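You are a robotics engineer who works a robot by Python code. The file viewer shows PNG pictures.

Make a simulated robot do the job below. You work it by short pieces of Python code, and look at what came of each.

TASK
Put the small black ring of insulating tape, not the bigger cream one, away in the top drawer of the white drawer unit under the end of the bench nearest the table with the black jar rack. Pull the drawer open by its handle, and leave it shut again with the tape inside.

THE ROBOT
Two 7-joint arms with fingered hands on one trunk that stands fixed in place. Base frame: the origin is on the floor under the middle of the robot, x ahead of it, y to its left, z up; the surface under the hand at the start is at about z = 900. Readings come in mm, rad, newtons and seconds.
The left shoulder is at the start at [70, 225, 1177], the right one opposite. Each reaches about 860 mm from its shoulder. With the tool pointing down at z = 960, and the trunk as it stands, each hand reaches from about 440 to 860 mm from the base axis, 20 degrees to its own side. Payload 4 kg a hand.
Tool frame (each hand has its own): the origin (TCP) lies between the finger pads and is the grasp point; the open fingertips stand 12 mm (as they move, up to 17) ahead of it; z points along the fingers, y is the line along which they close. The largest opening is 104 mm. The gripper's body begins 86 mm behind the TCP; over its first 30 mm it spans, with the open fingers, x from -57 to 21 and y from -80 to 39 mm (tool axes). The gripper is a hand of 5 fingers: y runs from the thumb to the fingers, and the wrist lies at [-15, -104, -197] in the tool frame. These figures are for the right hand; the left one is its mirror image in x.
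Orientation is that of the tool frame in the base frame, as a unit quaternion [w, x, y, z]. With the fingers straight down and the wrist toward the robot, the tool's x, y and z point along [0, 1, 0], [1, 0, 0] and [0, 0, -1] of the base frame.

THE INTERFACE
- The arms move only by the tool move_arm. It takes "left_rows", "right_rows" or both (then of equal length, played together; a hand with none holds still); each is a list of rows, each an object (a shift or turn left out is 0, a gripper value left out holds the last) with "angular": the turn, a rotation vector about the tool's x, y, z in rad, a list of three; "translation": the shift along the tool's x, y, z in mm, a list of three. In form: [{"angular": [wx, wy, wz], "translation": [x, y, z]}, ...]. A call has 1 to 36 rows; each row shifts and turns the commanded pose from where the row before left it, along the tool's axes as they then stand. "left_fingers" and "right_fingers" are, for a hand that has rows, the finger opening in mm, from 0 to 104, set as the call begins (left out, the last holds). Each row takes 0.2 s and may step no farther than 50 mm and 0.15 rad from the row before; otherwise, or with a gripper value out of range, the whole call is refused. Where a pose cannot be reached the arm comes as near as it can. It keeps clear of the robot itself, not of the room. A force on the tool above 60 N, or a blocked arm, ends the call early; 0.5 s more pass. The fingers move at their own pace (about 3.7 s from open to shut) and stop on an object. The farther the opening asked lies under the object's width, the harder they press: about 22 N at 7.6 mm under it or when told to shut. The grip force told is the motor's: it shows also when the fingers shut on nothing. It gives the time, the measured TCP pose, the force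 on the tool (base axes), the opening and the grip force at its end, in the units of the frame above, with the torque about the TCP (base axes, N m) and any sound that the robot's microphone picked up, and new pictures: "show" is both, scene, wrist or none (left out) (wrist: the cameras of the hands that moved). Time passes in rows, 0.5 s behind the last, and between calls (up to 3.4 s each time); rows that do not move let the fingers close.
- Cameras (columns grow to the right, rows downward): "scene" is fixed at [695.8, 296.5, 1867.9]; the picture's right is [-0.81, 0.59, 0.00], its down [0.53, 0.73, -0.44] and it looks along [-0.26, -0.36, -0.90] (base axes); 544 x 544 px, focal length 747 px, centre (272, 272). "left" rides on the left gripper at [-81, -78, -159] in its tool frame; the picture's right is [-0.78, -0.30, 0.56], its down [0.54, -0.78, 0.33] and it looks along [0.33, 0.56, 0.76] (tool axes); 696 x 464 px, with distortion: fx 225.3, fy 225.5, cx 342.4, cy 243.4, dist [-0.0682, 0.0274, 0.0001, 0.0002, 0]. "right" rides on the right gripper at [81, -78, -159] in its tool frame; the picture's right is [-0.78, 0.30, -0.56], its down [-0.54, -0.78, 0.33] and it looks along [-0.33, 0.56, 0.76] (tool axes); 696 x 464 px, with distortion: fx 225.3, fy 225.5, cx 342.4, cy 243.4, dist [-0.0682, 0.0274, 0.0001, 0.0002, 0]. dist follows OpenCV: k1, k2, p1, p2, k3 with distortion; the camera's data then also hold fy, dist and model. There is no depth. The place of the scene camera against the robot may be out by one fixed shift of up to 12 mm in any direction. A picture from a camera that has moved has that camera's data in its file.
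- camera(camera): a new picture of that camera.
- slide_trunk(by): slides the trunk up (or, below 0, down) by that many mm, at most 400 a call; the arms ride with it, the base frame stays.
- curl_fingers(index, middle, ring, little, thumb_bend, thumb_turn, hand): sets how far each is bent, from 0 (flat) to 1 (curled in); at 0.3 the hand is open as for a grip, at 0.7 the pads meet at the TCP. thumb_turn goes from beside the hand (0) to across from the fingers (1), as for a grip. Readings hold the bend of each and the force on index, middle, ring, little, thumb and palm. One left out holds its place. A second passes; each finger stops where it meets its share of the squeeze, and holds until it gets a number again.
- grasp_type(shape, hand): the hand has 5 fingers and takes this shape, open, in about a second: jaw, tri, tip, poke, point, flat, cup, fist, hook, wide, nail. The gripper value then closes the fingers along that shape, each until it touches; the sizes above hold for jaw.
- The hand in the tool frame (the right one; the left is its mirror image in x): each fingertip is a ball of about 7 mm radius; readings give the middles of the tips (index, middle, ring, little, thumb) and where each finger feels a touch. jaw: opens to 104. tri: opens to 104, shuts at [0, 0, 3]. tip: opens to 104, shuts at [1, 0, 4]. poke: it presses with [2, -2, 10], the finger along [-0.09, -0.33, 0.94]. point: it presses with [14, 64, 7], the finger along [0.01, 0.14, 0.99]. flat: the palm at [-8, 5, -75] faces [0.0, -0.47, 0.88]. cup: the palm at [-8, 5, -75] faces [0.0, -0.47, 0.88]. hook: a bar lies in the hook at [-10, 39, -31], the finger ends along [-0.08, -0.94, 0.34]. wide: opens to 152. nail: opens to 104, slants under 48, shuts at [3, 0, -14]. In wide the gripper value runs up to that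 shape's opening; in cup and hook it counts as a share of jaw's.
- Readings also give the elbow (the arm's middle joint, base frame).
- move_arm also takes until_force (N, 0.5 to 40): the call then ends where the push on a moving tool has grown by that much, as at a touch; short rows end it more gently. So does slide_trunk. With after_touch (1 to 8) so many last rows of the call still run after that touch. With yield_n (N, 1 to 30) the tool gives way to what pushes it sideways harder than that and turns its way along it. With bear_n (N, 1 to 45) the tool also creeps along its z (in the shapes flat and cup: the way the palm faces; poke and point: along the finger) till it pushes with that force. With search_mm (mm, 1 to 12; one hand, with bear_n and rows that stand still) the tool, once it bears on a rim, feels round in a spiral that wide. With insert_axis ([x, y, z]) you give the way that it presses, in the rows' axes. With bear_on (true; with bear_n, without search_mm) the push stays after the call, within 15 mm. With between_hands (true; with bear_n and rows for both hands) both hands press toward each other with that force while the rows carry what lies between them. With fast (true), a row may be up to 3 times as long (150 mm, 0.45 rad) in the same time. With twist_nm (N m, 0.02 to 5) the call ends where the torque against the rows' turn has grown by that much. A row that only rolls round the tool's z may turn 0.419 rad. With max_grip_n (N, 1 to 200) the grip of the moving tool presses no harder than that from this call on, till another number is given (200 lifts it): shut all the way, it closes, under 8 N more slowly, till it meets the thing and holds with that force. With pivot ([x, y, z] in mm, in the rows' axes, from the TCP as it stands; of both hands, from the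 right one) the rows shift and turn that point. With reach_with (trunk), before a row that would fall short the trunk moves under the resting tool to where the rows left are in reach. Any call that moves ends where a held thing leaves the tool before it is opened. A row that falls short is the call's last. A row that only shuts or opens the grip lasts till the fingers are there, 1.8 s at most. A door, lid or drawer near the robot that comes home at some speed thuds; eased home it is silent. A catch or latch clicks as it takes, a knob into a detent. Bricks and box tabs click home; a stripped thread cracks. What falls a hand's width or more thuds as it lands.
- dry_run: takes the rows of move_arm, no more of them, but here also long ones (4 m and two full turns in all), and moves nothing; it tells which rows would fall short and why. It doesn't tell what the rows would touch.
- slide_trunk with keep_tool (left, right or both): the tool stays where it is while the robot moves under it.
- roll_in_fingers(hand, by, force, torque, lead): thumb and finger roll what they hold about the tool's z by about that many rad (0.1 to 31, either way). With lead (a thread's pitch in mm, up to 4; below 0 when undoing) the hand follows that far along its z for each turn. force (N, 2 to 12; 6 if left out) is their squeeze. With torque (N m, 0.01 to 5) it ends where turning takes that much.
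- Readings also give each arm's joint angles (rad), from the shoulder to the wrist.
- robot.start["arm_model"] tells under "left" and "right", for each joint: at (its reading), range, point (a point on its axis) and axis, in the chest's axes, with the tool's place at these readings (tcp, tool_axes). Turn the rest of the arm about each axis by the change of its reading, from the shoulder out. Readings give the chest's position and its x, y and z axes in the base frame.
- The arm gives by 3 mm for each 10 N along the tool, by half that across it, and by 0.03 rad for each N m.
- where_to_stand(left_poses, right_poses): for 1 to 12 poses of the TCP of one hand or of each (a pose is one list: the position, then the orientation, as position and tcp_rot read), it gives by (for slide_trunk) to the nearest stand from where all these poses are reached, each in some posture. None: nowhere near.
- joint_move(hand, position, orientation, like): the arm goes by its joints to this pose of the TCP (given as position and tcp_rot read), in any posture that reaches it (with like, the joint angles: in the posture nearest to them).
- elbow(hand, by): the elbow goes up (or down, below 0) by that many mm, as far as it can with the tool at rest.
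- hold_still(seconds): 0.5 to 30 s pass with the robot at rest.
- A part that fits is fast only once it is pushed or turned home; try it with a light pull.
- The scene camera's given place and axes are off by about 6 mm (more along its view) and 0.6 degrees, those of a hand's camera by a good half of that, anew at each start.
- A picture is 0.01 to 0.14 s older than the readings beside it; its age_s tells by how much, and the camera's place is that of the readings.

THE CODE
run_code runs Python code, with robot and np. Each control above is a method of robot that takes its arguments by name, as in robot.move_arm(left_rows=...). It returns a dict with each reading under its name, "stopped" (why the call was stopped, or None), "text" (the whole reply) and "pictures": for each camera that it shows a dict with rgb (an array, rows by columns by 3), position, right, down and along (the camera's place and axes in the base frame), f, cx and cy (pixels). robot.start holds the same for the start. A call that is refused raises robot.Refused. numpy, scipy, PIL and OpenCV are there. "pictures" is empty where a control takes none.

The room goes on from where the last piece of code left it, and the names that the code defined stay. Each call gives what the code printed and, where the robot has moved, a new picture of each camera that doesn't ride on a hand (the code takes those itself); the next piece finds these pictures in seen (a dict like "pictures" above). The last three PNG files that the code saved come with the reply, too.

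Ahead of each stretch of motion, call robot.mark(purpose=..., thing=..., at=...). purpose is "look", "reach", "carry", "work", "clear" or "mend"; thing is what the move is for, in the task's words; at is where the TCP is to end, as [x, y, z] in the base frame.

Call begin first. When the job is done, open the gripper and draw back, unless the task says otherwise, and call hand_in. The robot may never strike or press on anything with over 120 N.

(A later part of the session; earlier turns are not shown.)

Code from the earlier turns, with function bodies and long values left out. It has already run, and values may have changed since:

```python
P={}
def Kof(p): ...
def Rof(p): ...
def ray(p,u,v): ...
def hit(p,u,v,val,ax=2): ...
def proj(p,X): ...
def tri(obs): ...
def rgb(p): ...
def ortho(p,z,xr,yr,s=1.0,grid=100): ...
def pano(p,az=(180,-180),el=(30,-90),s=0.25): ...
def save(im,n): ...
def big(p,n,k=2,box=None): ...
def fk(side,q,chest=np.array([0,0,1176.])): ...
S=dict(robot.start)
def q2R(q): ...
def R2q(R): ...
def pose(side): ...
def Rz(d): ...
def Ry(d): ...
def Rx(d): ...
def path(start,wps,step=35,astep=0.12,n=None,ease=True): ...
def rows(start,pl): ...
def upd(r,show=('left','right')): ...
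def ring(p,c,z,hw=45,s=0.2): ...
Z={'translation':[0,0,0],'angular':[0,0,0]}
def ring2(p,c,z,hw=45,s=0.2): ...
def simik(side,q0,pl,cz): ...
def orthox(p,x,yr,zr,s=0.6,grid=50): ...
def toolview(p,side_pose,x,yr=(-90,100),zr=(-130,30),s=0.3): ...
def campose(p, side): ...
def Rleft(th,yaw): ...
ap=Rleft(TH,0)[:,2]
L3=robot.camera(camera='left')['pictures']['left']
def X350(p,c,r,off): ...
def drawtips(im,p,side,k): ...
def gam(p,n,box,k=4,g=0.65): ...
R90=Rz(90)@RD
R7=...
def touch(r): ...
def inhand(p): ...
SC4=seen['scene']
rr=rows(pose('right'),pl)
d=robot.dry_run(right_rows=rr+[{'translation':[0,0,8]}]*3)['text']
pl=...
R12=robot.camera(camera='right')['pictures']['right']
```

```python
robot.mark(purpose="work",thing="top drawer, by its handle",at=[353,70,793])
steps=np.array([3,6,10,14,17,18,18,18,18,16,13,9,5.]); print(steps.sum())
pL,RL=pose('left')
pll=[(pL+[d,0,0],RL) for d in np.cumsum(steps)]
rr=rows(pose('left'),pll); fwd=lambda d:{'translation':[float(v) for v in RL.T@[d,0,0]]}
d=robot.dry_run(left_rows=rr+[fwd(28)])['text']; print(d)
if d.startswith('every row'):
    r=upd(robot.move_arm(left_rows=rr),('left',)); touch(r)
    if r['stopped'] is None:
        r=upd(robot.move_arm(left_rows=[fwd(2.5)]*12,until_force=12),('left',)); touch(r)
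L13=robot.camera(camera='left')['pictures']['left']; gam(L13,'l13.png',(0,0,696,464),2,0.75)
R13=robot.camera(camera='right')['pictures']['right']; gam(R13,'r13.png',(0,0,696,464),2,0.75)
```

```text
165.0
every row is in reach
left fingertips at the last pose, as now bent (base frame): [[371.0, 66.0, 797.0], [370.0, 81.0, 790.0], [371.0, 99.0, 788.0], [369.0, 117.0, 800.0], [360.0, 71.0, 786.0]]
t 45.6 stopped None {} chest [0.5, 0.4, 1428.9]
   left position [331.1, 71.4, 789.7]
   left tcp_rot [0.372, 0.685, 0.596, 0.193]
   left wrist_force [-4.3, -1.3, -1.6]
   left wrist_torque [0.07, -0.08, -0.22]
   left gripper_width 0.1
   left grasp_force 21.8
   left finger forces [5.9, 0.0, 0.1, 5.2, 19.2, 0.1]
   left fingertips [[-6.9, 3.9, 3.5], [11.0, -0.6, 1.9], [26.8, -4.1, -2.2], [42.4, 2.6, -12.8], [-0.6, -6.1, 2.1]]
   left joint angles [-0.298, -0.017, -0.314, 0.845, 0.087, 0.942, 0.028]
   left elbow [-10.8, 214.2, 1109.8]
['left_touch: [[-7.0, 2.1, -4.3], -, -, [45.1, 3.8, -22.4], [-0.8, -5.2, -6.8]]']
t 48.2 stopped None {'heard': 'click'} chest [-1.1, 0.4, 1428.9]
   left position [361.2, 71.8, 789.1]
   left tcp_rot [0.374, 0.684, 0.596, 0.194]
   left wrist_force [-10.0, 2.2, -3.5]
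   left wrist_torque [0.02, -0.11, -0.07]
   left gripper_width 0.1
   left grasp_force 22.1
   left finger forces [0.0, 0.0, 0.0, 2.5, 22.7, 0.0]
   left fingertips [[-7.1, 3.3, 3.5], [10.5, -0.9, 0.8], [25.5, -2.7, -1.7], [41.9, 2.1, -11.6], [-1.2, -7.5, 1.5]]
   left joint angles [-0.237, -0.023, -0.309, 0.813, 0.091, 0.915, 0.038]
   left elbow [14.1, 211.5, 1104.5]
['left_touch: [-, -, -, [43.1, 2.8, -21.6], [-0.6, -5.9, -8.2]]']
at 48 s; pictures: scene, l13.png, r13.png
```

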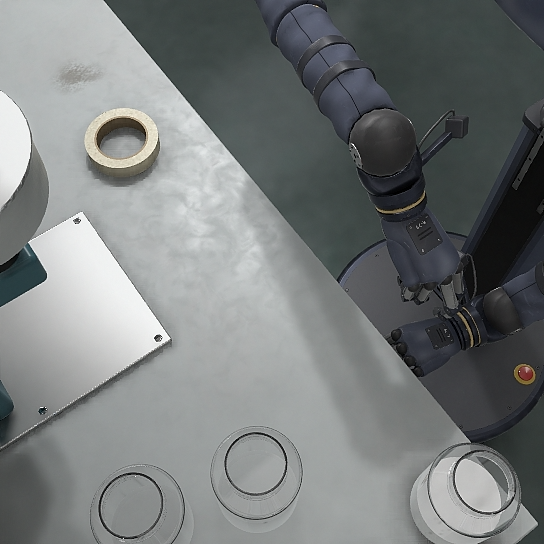

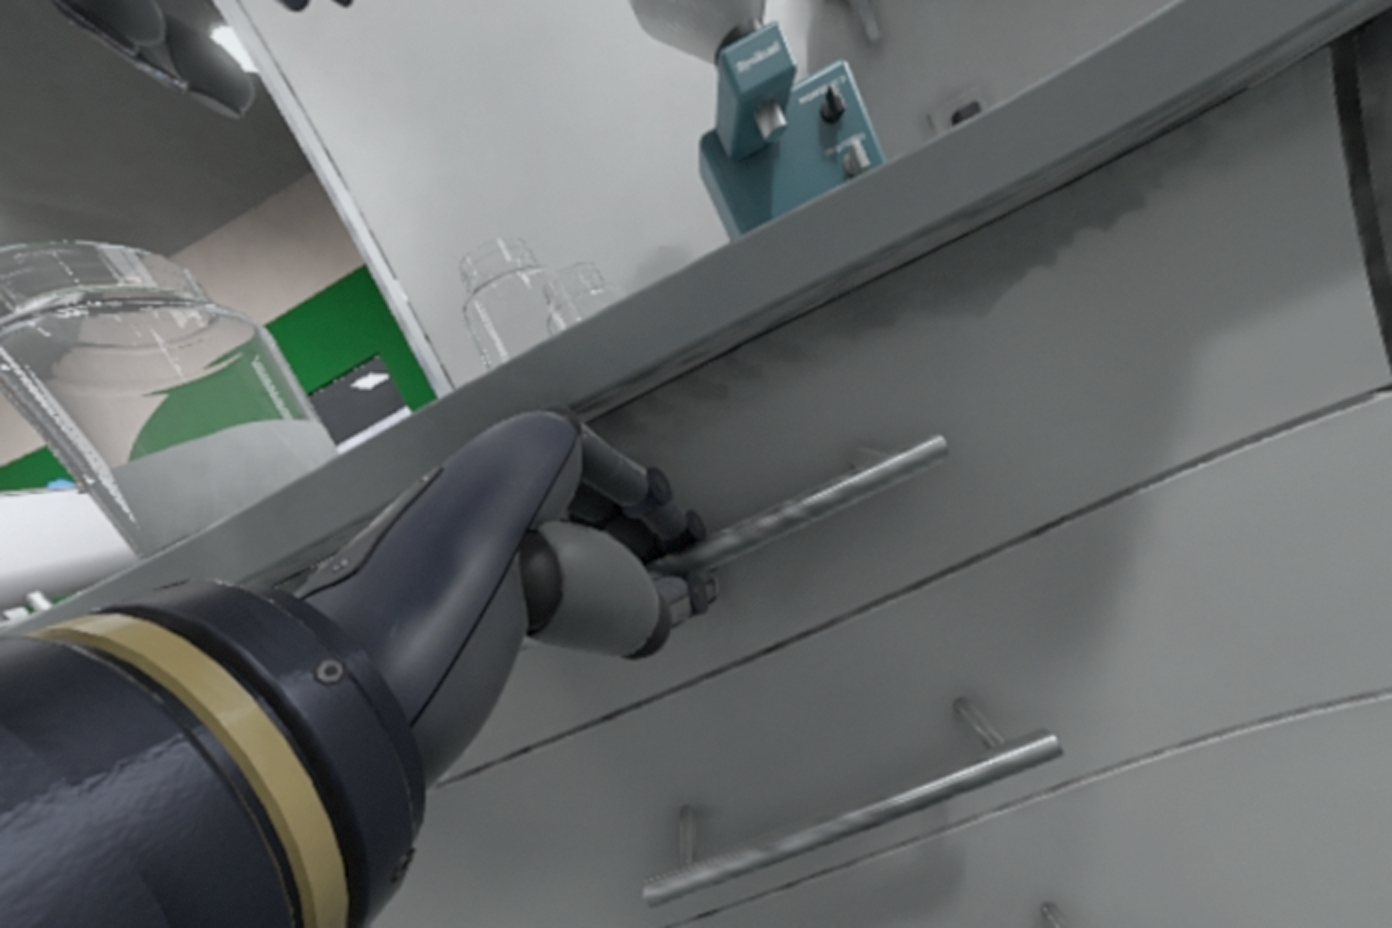

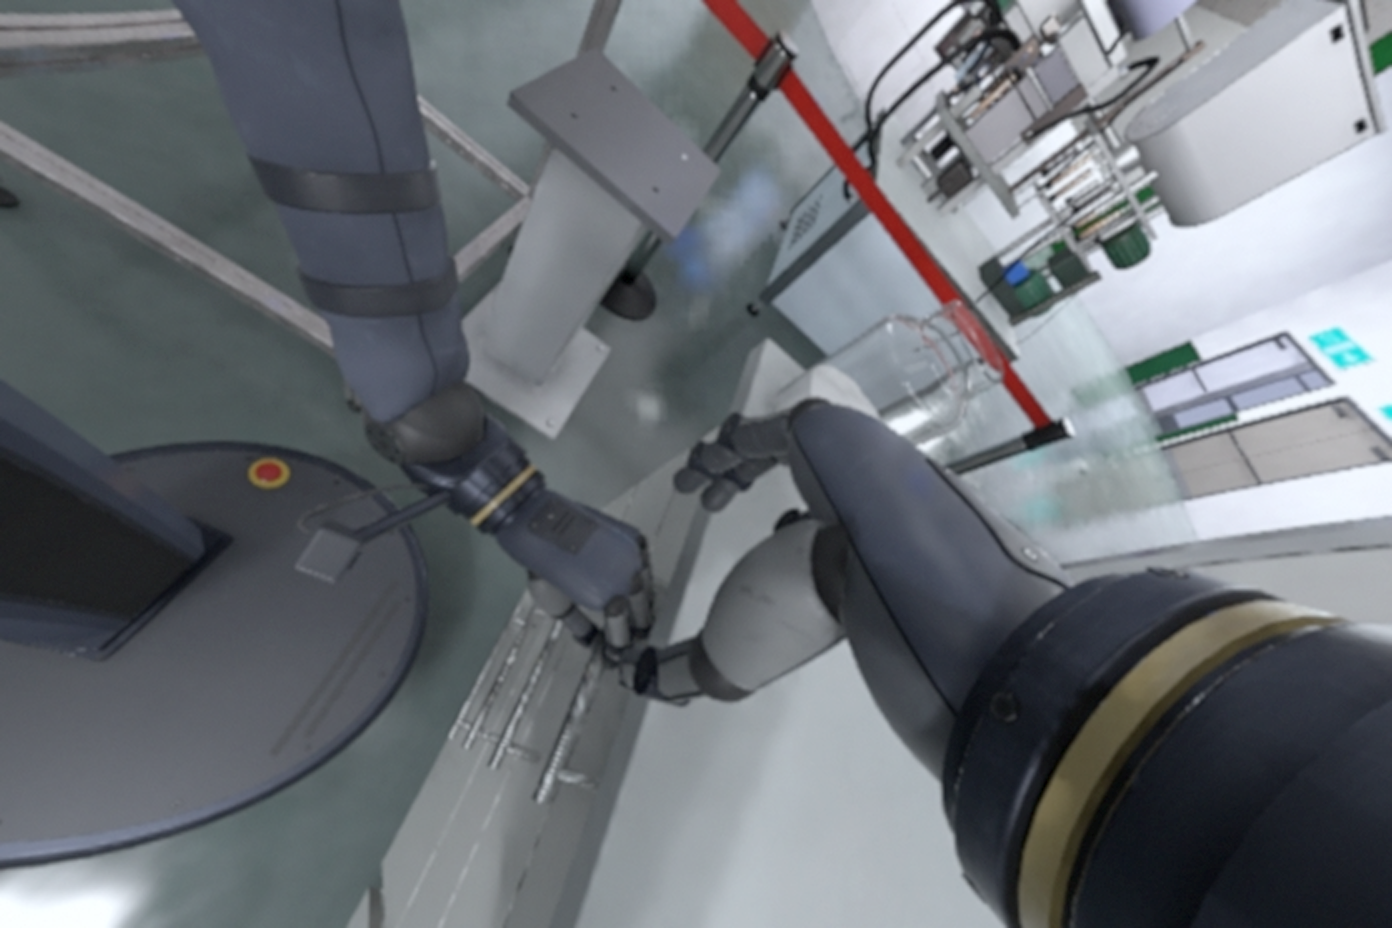

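```python
print('bar ends',hit(L13,472,222,345,0),hit(L13,529.5,371.5,345,0))
robot.mark(purpose="clear",thing="handle of the top drawer",at=[235,110,825])
pL,RL=pose('left')
pll=[(pL-ap*d-np.array([0.25*d,0,0]),RL) for d in (1.5,3,4.5,6,7)]
r=upd(robot.move_arm(left_rows=rows(pose('left'),pll),left_fingers=28),('left',)); touch(r)
if r['stopped'] is None and r['left_gripper_width']>22:
    pL,RL=pose('left')
    pl=path(pose('left'),[(pL-32*ap,RL),(np.array([235,110,825.]),RL)],step=20)
    r=upd(robot.move_arm(left_rows=rows(pose('left'),pl)),('left',))
L14=robot.camera(camera='left')['pictures']['left']; gam(L14,'l14.png',(0,0,696,464),2,0.75)
save(np.vstack([orthox(p,345,(-260,220),(600,900),0.5) for p in (L3,L14)]),'c1.png')
sc=robot.camera(camera='scene')['pictures']['scene']
save(np.hstack([rgb(P['scene']),rgb(sc)]),'c2.png')
```

```text
bar ends [345.         -38.53707632 798.17991799] [345.         -39.60378542 657.1704807 ]
t 49.7 stopped None {} chest [1.3, 1.0, 1429.7]
   left position [359.3, 71.4, 796.7]
   left tcp_rot [0.375, 0.681, 0.598, 0.195]
   left wrist_force [-0.7, -0.1, -0.1]
   left wrist_torque [-0.01, -0.02, 0.0]
   left gripper_width 26.6
   left grasp_force 0.0
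   left finger forces [0.1, 0.1, 0.0, 0.0, 0.1, 0.0]
   left fingertips [[-6.1, 20.0, 4.4], [11.0, 20.9, 4.8], [27.4, 21.1, 0.0], [43.3, 22.5, -11.8], [-0.3, -22.7, 3.3]]
   left joint angles [-0.267, -0.017, -0.307, 0.869, 0.093, 0.894, 0.035]
   left elbow [1.6, 212.0, 1104.0]
[]
t 51.7 stopped None {} chest [0.8, 1.0, 1429.7]
   left position [234.0, 110.2, 825.8]
   left tcp_rot [0.375, 0.682, 0.598, 0.194]
   left wrist_force [-0.5, 0.2, 0.3]
   left wrist_torque [0.0, 0.0, 0.01]
   left gripper_width 27.0
   left grasp_force 0.1
   left finger forces [0.1, 0.0, 0.1, 0.0, 0.0, 0.1]
   left fingertips [[-6.1, 20.0, 4.4], [11.0, 20.9, 4.8], [26.4, 22.3, 0.2], [43.3, 22.5, -11.8], [-0.4, -21.3, 2.1]]
   left joint angles [-0.604, 0.087, -0.302, 1.143, 0.093, 0.97, 0.037]
   left elbow [-102.4, 246.0, 1146.2]
at 52 s; pictures: scene, l14.png, c1.png, c2.png
```

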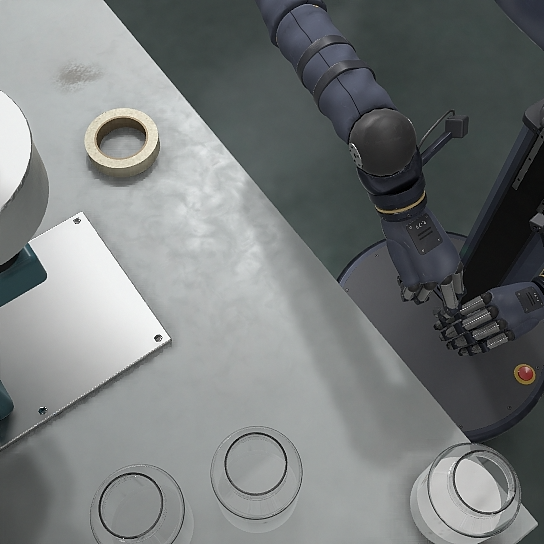

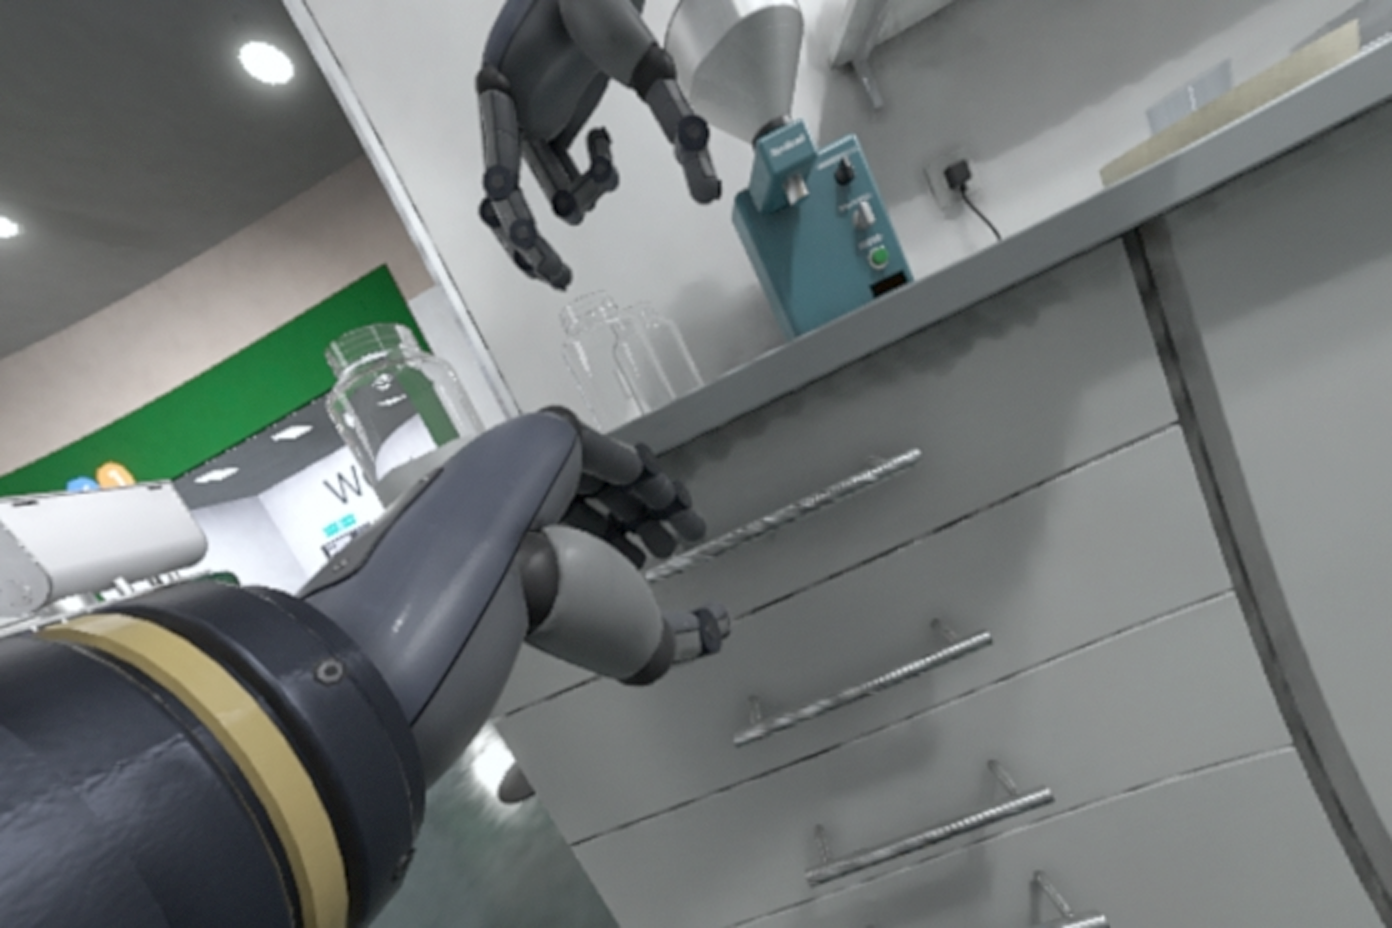

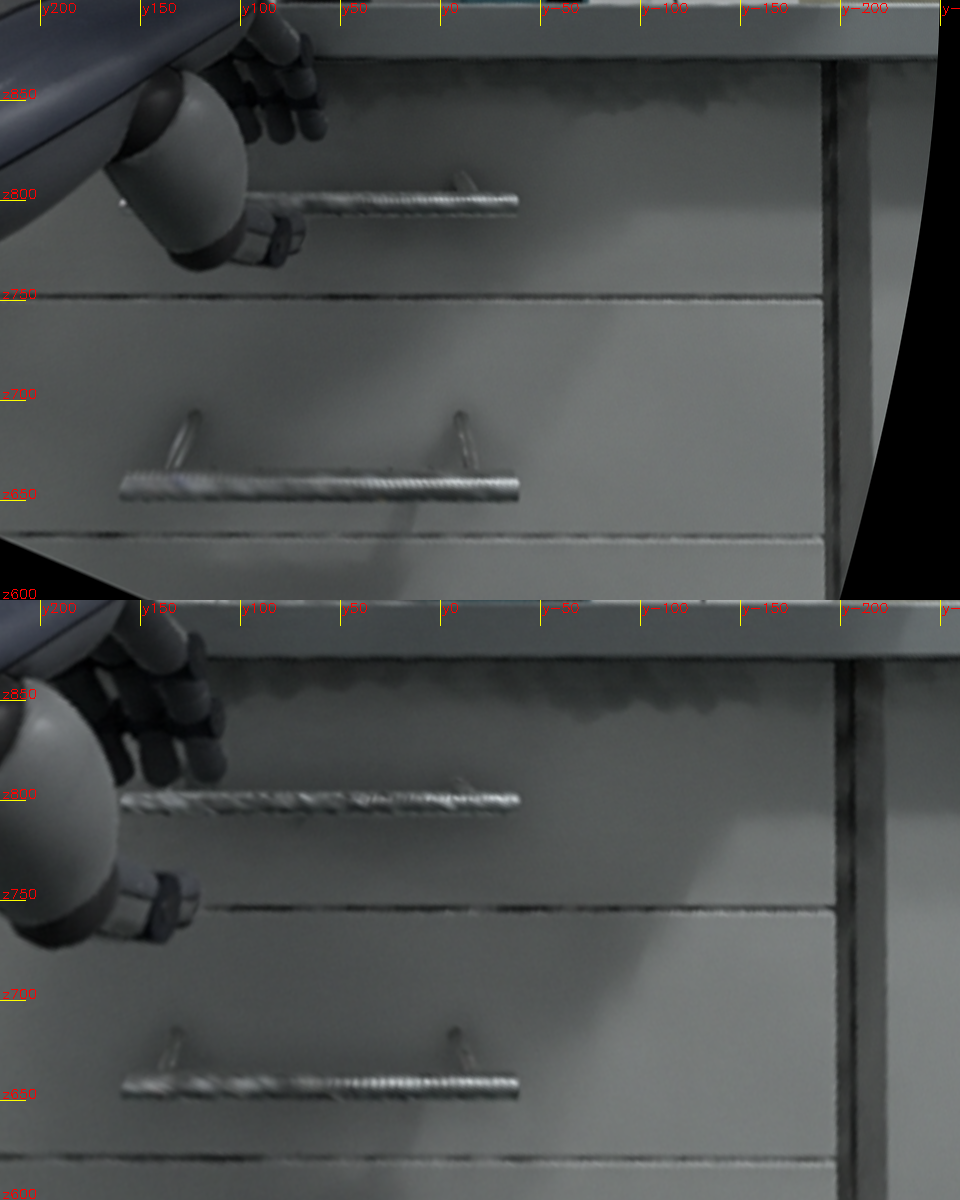

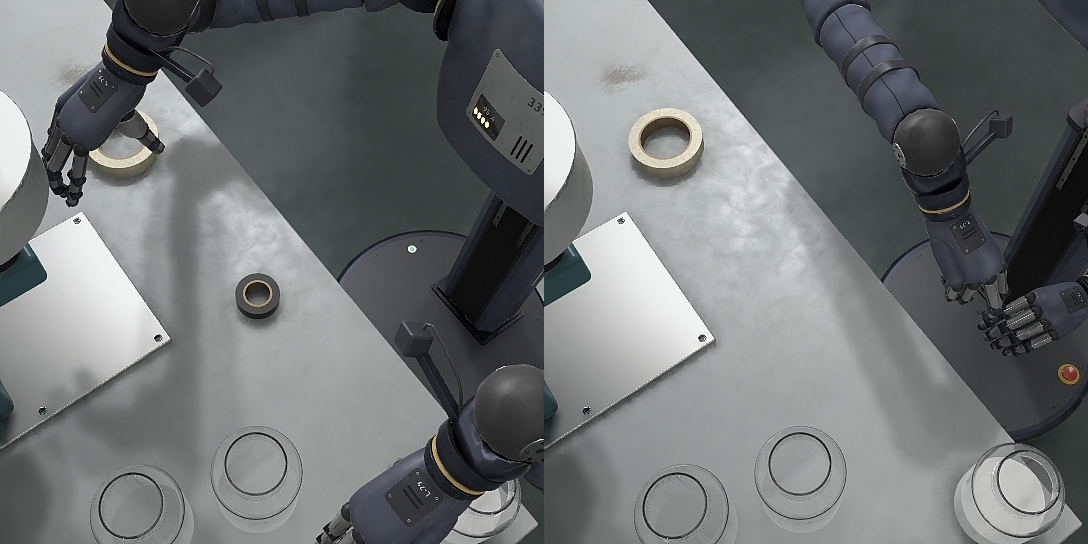

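Request:
hand_in()

```text
Handed in.
```

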